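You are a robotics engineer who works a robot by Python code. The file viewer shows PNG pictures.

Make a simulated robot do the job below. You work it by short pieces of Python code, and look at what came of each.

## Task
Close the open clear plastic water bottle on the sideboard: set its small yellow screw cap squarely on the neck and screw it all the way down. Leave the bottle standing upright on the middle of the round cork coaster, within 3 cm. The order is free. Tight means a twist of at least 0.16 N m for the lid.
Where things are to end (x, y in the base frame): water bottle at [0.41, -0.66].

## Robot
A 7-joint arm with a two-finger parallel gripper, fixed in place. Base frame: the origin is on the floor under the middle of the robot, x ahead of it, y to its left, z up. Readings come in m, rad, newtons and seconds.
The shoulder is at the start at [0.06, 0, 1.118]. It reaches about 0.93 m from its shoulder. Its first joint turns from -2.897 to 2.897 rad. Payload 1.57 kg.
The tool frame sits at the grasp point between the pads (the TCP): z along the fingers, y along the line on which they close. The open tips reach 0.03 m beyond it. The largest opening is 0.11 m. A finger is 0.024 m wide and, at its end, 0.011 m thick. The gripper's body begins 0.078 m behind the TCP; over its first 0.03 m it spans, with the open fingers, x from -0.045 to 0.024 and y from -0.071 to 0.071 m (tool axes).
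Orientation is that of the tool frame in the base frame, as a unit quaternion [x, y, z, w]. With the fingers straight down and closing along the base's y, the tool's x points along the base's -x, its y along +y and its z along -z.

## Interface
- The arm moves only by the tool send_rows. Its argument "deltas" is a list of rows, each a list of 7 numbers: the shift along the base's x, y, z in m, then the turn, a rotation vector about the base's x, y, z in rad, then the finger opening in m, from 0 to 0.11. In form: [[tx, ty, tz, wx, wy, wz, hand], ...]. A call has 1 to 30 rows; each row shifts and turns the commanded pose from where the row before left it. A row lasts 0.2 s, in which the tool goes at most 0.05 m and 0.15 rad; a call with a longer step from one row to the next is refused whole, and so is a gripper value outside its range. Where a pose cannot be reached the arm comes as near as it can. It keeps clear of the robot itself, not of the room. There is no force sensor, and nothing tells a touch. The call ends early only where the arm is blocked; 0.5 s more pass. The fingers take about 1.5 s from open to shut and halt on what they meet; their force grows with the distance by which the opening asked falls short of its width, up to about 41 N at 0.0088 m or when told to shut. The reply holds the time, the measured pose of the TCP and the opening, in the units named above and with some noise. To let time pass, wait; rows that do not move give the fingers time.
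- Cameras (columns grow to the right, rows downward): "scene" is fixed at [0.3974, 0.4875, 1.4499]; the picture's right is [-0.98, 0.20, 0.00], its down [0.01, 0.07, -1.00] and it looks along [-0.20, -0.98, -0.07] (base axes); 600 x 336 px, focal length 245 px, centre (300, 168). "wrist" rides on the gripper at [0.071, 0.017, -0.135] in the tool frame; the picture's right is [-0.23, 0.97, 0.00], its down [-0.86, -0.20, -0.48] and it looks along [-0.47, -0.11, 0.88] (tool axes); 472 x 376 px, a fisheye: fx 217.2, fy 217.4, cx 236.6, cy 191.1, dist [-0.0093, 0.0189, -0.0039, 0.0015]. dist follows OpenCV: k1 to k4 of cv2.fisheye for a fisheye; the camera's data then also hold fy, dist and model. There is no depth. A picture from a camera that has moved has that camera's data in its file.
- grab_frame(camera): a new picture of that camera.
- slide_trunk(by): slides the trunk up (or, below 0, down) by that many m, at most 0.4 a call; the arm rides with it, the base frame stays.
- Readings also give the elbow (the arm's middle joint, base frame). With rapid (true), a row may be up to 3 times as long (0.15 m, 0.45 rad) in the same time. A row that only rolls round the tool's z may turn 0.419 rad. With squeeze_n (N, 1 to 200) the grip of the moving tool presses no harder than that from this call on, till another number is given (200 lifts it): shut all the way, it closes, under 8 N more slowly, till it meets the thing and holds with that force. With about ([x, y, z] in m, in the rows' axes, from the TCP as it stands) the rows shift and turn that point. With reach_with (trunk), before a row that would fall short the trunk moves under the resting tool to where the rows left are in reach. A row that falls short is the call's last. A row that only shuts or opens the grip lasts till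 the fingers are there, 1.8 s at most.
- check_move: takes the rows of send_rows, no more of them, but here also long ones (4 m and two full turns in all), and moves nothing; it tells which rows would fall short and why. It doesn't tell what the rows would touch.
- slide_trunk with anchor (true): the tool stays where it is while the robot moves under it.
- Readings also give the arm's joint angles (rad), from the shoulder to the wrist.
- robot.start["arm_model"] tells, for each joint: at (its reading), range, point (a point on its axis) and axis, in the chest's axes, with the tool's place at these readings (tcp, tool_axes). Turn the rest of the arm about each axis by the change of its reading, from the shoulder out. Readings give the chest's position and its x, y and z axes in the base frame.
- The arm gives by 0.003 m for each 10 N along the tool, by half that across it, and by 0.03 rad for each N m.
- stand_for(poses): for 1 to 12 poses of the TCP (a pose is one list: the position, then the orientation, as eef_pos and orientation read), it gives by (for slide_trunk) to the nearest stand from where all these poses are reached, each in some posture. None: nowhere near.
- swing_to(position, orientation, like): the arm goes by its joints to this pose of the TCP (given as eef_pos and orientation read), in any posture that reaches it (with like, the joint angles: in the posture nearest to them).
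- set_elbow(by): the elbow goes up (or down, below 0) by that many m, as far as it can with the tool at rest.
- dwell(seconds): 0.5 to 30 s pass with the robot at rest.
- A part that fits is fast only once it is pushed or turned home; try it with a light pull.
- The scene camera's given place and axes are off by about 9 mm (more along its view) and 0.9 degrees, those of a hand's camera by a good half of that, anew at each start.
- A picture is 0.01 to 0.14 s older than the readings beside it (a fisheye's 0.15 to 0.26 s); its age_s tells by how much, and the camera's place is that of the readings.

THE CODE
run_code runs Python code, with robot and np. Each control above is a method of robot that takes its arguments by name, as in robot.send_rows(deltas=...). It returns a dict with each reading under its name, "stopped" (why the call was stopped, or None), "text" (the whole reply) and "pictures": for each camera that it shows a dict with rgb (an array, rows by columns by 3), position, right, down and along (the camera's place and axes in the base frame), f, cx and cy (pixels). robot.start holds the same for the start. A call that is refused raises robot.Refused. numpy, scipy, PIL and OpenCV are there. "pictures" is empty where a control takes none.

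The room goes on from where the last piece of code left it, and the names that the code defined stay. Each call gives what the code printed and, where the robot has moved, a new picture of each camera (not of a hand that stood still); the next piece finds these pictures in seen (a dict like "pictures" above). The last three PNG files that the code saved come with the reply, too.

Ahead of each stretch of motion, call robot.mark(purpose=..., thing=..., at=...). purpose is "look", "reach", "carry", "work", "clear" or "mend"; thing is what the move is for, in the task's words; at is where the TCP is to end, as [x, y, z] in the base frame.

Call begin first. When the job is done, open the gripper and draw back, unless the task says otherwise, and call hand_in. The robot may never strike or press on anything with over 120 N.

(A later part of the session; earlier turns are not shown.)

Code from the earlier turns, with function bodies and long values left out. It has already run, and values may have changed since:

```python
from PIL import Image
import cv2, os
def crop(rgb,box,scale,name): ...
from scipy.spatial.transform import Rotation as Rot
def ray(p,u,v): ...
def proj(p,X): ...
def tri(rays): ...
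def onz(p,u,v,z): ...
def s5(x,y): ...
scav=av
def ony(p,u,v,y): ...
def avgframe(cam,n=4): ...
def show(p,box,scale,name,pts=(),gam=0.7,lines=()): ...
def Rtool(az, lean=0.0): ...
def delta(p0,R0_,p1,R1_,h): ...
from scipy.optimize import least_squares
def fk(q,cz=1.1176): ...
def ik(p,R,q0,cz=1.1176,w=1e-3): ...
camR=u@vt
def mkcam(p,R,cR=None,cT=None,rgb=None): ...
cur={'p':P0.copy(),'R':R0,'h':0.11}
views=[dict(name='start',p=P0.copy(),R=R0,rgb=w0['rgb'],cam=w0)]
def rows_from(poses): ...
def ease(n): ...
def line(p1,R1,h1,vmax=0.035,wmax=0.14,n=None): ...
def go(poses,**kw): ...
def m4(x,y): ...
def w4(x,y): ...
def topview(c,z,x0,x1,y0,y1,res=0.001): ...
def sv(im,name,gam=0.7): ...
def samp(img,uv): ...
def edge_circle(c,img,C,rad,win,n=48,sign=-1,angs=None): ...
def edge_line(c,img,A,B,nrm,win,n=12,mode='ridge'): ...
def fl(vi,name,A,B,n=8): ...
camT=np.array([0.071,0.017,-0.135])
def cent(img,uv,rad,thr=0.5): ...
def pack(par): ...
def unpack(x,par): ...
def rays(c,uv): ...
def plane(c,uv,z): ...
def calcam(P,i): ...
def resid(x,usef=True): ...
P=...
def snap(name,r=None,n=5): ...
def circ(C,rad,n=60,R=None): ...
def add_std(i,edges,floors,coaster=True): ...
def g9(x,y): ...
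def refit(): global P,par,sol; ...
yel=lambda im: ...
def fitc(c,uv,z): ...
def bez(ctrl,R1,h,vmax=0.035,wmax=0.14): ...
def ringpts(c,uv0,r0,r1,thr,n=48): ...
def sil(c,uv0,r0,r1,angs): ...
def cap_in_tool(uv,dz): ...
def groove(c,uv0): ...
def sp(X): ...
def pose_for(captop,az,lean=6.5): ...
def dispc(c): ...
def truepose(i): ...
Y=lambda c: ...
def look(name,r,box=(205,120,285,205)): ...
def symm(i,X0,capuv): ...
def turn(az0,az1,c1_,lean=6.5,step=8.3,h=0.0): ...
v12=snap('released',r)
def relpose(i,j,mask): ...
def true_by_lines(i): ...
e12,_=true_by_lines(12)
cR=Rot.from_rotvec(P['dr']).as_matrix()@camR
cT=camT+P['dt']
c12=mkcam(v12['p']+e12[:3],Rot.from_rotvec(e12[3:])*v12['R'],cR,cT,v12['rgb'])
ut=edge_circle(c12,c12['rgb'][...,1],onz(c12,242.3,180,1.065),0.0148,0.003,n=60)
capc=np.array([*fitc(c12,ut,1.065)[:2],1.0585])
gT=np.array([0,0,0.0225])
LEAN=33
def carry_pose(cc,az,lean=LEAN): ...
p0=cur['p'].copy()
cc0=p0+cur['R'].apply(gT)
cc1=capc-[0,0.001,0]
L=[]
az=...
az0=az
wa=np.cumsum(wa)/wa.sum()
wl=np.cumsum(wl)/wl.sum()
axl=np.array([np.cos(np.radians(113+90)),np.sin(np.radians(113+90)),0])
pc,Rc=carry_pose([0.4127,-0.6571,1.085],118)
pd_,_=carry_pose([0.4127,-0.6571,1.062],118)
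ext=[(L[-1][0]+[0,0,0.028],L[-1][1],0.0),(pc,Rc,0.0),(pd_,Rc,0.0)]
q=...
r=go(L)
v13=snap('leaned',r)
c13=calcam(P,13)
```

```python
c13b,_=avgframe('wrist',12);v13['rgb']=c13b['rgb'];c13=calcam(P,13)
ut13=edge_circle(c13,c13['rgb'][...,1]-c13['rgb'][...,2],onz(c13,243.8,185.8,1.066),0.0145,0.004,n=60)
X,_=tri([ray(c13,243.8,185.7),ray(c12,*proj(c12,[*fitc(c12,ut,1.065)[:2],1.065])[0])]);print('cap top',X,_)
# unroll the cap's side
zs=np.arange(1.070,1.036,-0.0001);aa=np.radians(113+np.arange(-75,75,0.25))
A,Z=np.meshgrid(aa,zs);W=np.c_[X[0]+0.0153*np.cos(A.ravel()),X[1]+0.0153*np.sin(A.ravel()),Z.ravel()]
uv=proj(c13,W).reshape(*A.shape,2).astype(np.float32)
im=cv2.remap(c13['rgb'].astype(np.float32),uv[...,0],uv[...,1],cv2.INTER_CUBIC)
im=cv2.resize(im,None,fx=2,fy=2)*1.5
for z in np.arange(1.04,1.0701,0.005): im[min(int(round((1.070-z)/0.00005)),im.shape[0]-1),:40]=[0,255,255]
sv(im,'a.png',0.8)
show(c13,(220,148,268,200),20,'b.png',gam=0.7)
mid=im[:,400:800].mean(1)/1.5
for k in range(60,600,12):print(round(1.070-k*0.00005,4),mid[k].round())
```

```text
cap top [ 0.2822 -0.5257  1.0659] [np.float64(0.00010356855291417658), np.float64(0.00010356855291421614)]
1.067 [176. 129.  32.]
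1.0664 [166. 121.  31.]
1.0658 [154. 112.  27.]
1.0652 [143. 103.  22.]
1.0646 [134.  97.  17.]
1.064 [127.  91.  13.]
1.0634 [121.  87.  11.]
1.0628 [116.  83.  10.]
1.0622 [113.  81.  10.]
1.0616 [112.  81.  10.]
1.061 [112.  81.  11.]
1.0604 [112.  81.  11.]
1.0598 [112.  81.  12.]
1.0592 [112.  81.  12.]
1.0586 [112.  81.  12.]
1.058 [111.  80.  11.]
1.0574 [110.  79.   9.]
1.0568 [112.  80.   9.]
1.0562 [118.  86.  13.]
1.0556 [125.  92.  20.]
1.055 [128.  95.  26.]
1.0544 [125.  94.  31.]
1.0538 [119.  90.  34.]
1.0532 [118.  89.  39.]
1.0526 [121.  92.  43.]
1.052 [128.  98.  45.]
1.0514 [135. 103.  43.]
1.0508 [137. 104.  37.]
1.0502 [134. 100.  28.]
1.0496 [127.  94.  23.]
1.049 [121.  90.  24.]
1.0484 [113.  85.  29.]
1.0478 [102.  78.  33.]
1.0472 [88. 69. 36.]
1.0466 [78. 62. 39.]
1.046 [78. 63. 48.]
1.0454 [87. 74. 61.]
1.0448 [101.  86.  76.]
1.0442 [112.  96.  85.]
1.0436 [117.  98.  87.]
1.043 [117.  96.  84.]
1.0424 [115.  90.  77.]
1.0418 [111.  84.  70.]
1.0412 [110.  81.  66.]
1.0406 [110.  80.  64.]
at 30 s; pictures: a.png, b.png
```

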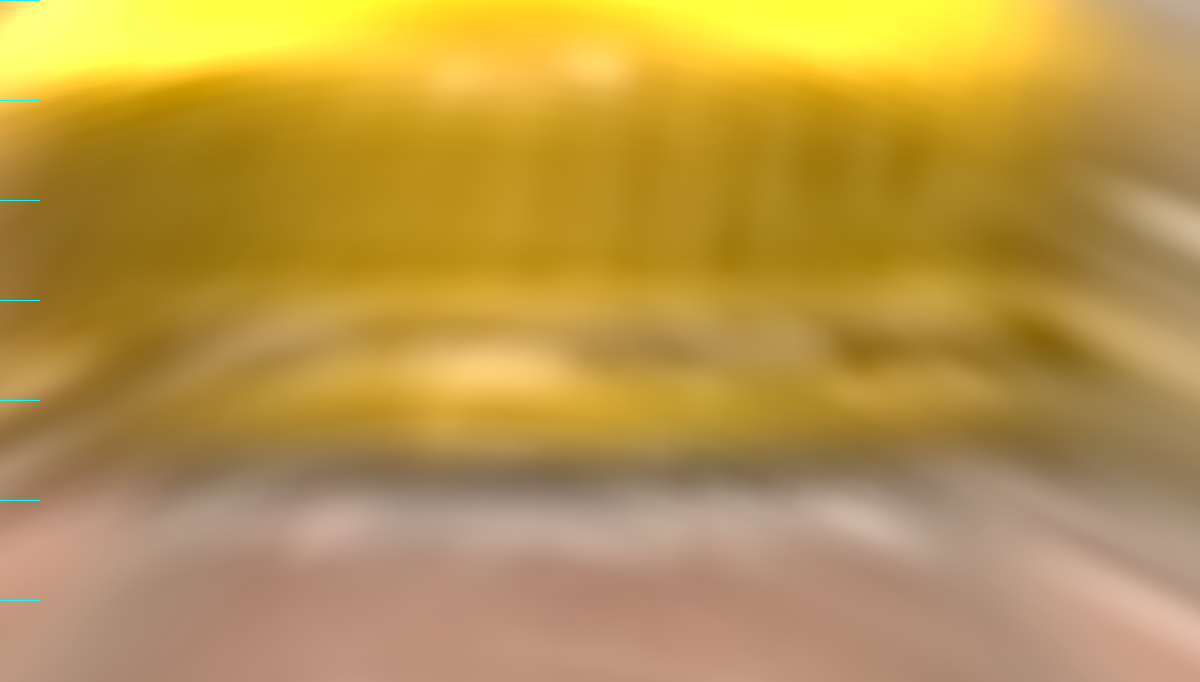

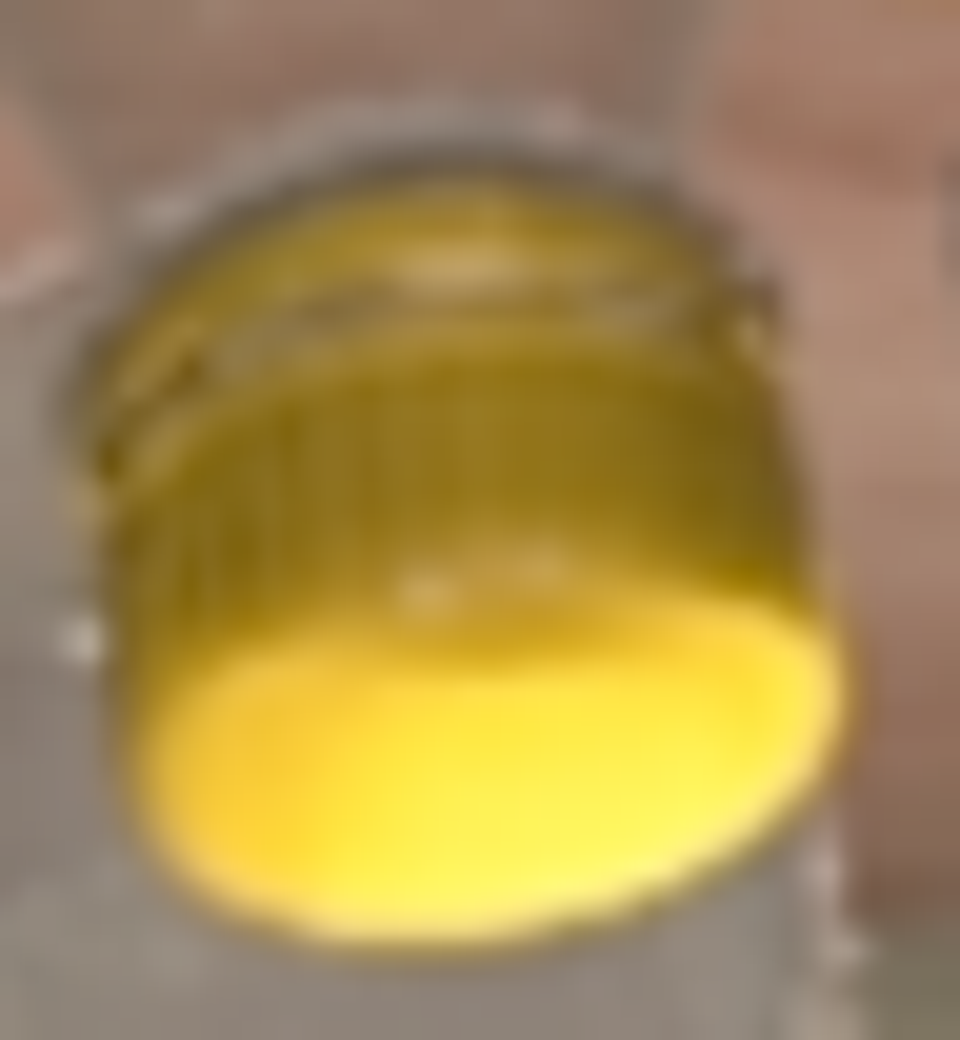

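```python
pA=cur['p'].copy();RA=cur['R']
p13=v13['p'];gT2=v13['R'].inv().apply(np.array([X[0],X[1],1.060])-p13);print('cap centre in tool',gT2)
Rc=Rtool(118,-LEAN)
pD=np.array([0.4127,-0.6561,1.060+0.0054])-Rc.apply(gT2)-np.array([0,0.0015,0.0])
L=[(pA,RA,0.0)]
mv=bez([pA+[0,0,0.045],pD+[-0.004,0.004,0.05],pD+[0,0,0.006]],Rc,0.0,vmax=0.02)
L+=mv+[(pD+[0,0,0.003],Rc,0.0),(pD+[0,0,0.001],Rc,0.0),(pD+[0,0,-0.0005],Rc,0.0)]
print(np.array([np.r_[p-pA] for p,_,_ in L]))
t=robot.check_move(deltas=rows_from(L))['text'];print(len(L),t)
if t.startswith('every'):
    robot.mark(purpose='carry',thing='water bottle',at=[float(x) for x in pD])
    r=go(L);print(r['text'])
    v14=snap('placed',r);c14=calcam(P,14)
    show(c14,(160,15,320,215),5,'a.png',lines=[proj(c14,circ(P['coaster'][:3],0.03)),proj(c14,circ(P['coaster'][:3],0.05))])
    s_,_=avgframe('scene',6);v14['scene']=s_;show(s_,(215,205,305,295),11,'b.png')
```

```text
cap centre in tool [-0.0025  0.0004  0.0221]
[[ 0.      0.      0.    ]
 [ 0.0013 -0.0013  0.0077]
 [ 0.0089 -0.009   0.0192]
 [ 0.0215 -0.0218  0.028 ]
 [ 0.035  -0.0355  0.0335]
 [ 0.0488 -0.0495  0.0371]
 [ 0.0628 -0.0636  0.039 ]
 [ 0.0768 -0.0779  0.0394]
 [ 0.0908 -0.0921  0.0383]
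 [ 0.1047 -0.1061  0.0351]
 [ 0.1179 -0.1195  0.0286]
 [ 0.1266 -0.1283  0.0186]
 [ 0.1286 -0.1303  0.0112]
 [ 0.1286 -0.1303  0.0082]
 [ 0.1286 -0.1303  0.0062]
 [ 0.1286 -0.1303  0.0047]]
16 every row is in reach
stopped None t 34.3 pos [0.4065, -0.6453, 1.0824] err mm [0.8099 0.0271 0.2992] rot err [-0.0031 -0.0015  0.0016] open 0.0306 q [1.079, 0.635, 0.147, 1.016, 0.002, 0.766, 0.002] chest [-0.0013, -0.0004, 1.1227]
time_s: 34.3
eef_pos: [0.4065, -0.6453, 1.0824]
orientation: [0.493, 0.822, -0.147, 0.245]
opening: 0.0306
joint angles: [1.079, 0.635, 0.147, 1.016, 0.002, 0.766, 0.002]
elbow: [0.172, -0.2008, 1.3354]
joints allow a turn about the tool's z of: [2.967, -2.967]
trunk travel left (down, up): [-0.529, 0.061]
chest position: [-0.0013, -0.0004, 1.1227]
chest axes: [[1.0, 0.0, -0.0001], [0.0, 1.0, 0.0003], [0.0001, -0.0003, 1.0]]
placed 14 pose from cam [ 0.405  -0.6451  1.0818] minus cmd mm [-0.6745  0.1803 -0.3086] rot [-0.0039 -0.0032  0.0025]
at 34 s; pictures: scene, wrist, a.png, b.png
```

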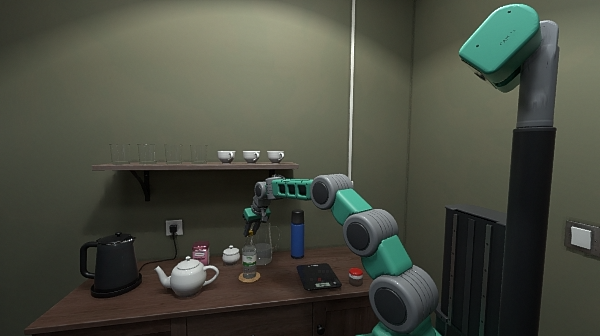

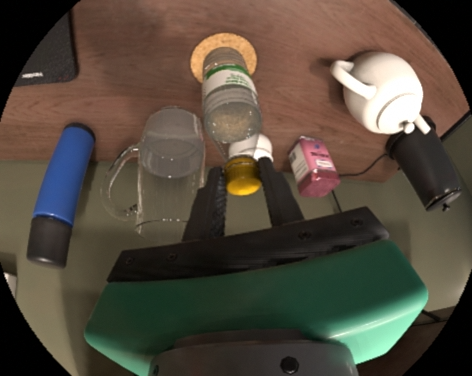

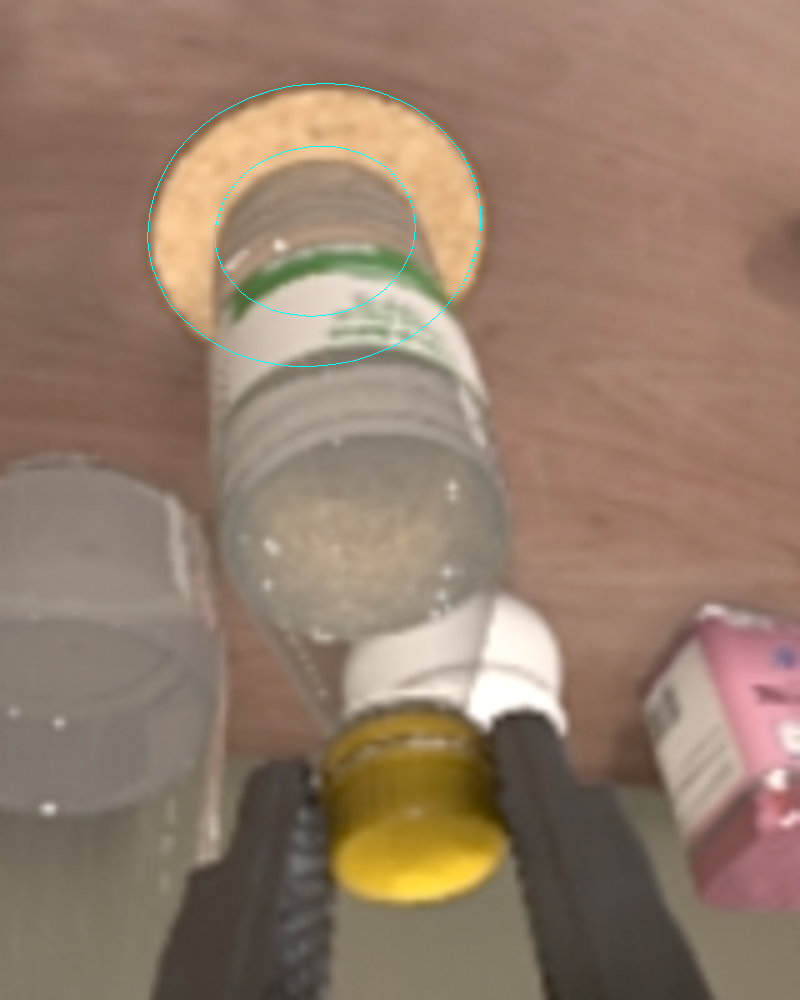

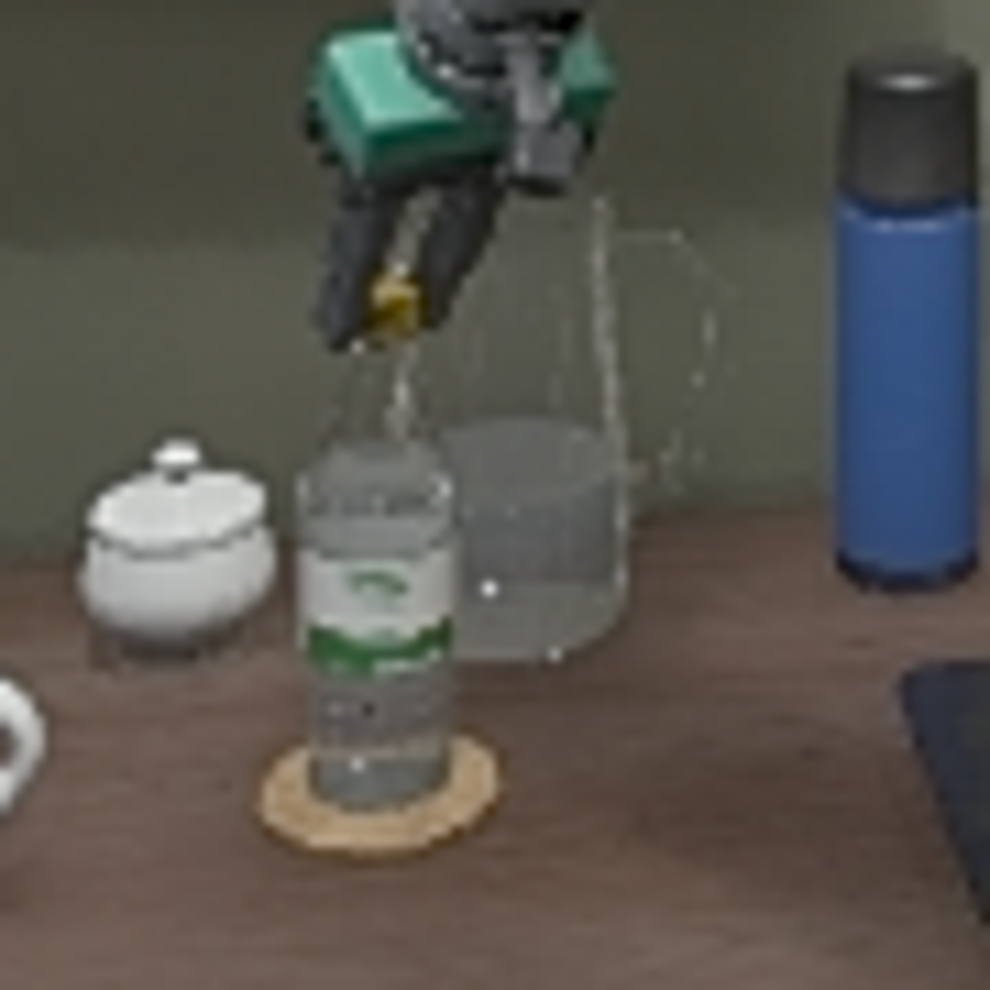

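```python
pA=cur['p'].copy();back=-Rc.apply([0,0,1])
pE=pA+back*0.085+np.array([-0.025,0.045,0.0])
robot.mark(purpose='clear',thing='water bottle',at=[float(x) for x in pE])
L=[(pA,Rc,0.06)]+bez([pA+back*0.05,pE],Rc,0.06,vmax=0.03)
t=robot.check_move(deltas=rows_from(L))['text'];print(len(L),t)
if t.startswith('every'):
    r=go(L)
    v15=snap('end',r);c15=calcam(P,15)
    show(c15,(170,40,310,200),6,'a.png',lines=[proj(c15,circ(P['coaster'][:3],0.05)),proj(c15,circ([0.4127,-0.6561,1.071],0.0150))])
    s_,_=avgframe('scene',6);v15['scene']=s_
    a=(255*(scav[195:325,70:385]/255)**0.7).astype(np.uint8);b=(255*(s_['rgb'][195:325,70:385]/255)**0.7).astype(np.uint8)
    Image.fromarray(cv2.resize(np.vstack([a,b]),None,fx=4,fy=4,interpolation=cv2.INTER_CUBIC)).save('b.png')
```

```text
7 every row is in reach
stopped None t 37.4 pos [0.3575, -0.5604, 1.1533] err mm [-1.4563 -0.9483 -0.0878] rot err [ 0.0004  0.0031 -0.0009] open 0.0603 q [1.082, 0.225, 0.199, 1.367, 0.0, 0.777, -0.002] chest [-0.0014, -0.0001, 1.1226]
end 15 pose from cam [ 0.3571 -0.5603  1.1543] minus cmd mm [-1.8605 -0.8347  0.8982] rot [-0.0005  0.0004  0.0005]
at 37 s; pictures: scene, wrist, a.png, b.png
```

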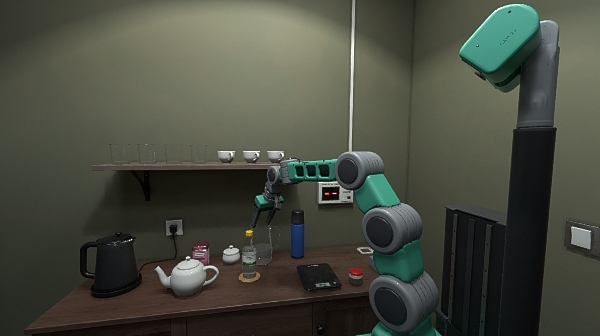

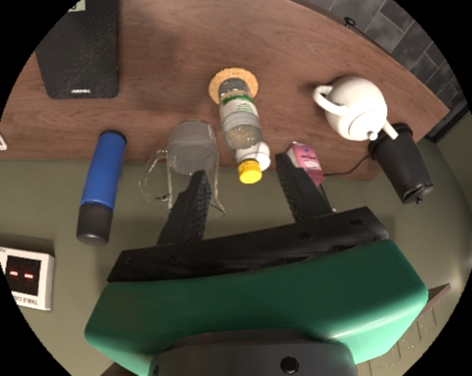

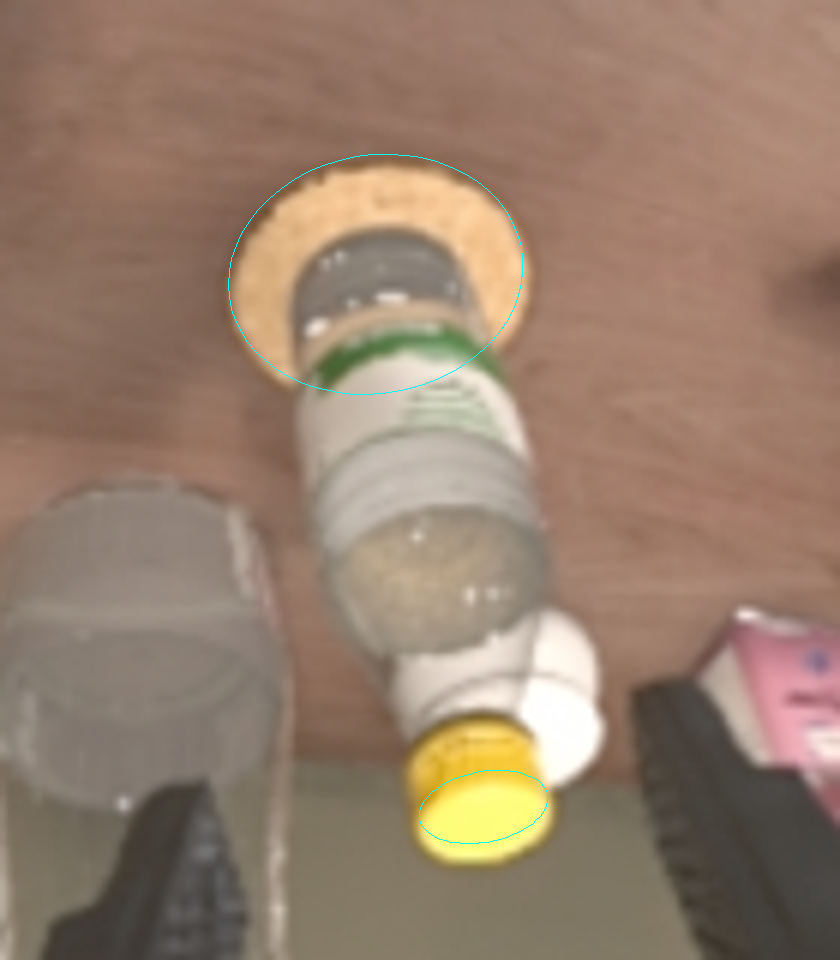

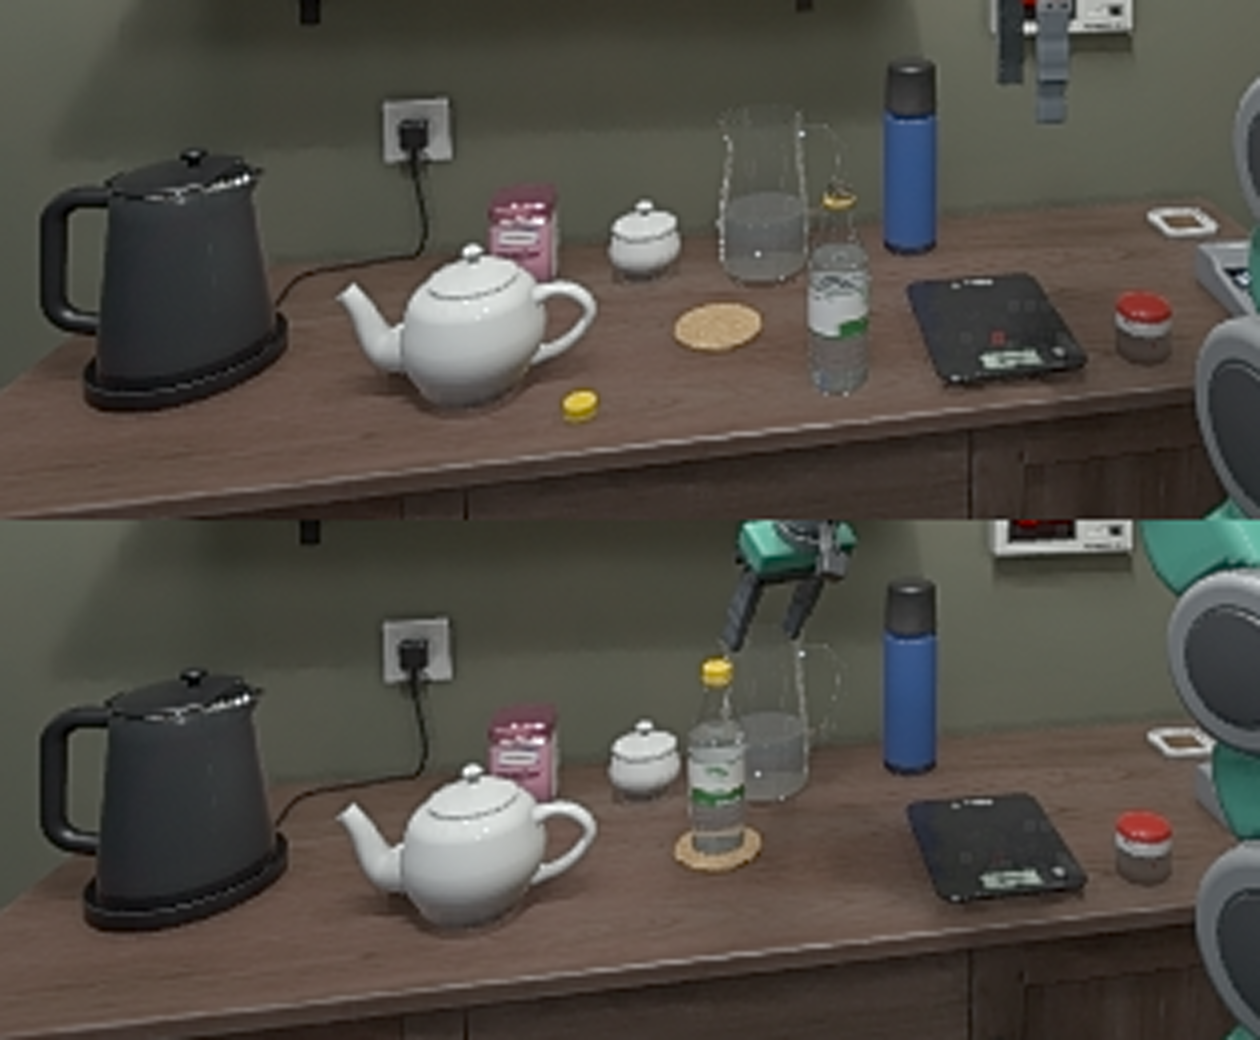

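Request:
hand_in()

```text
Handed in.
```

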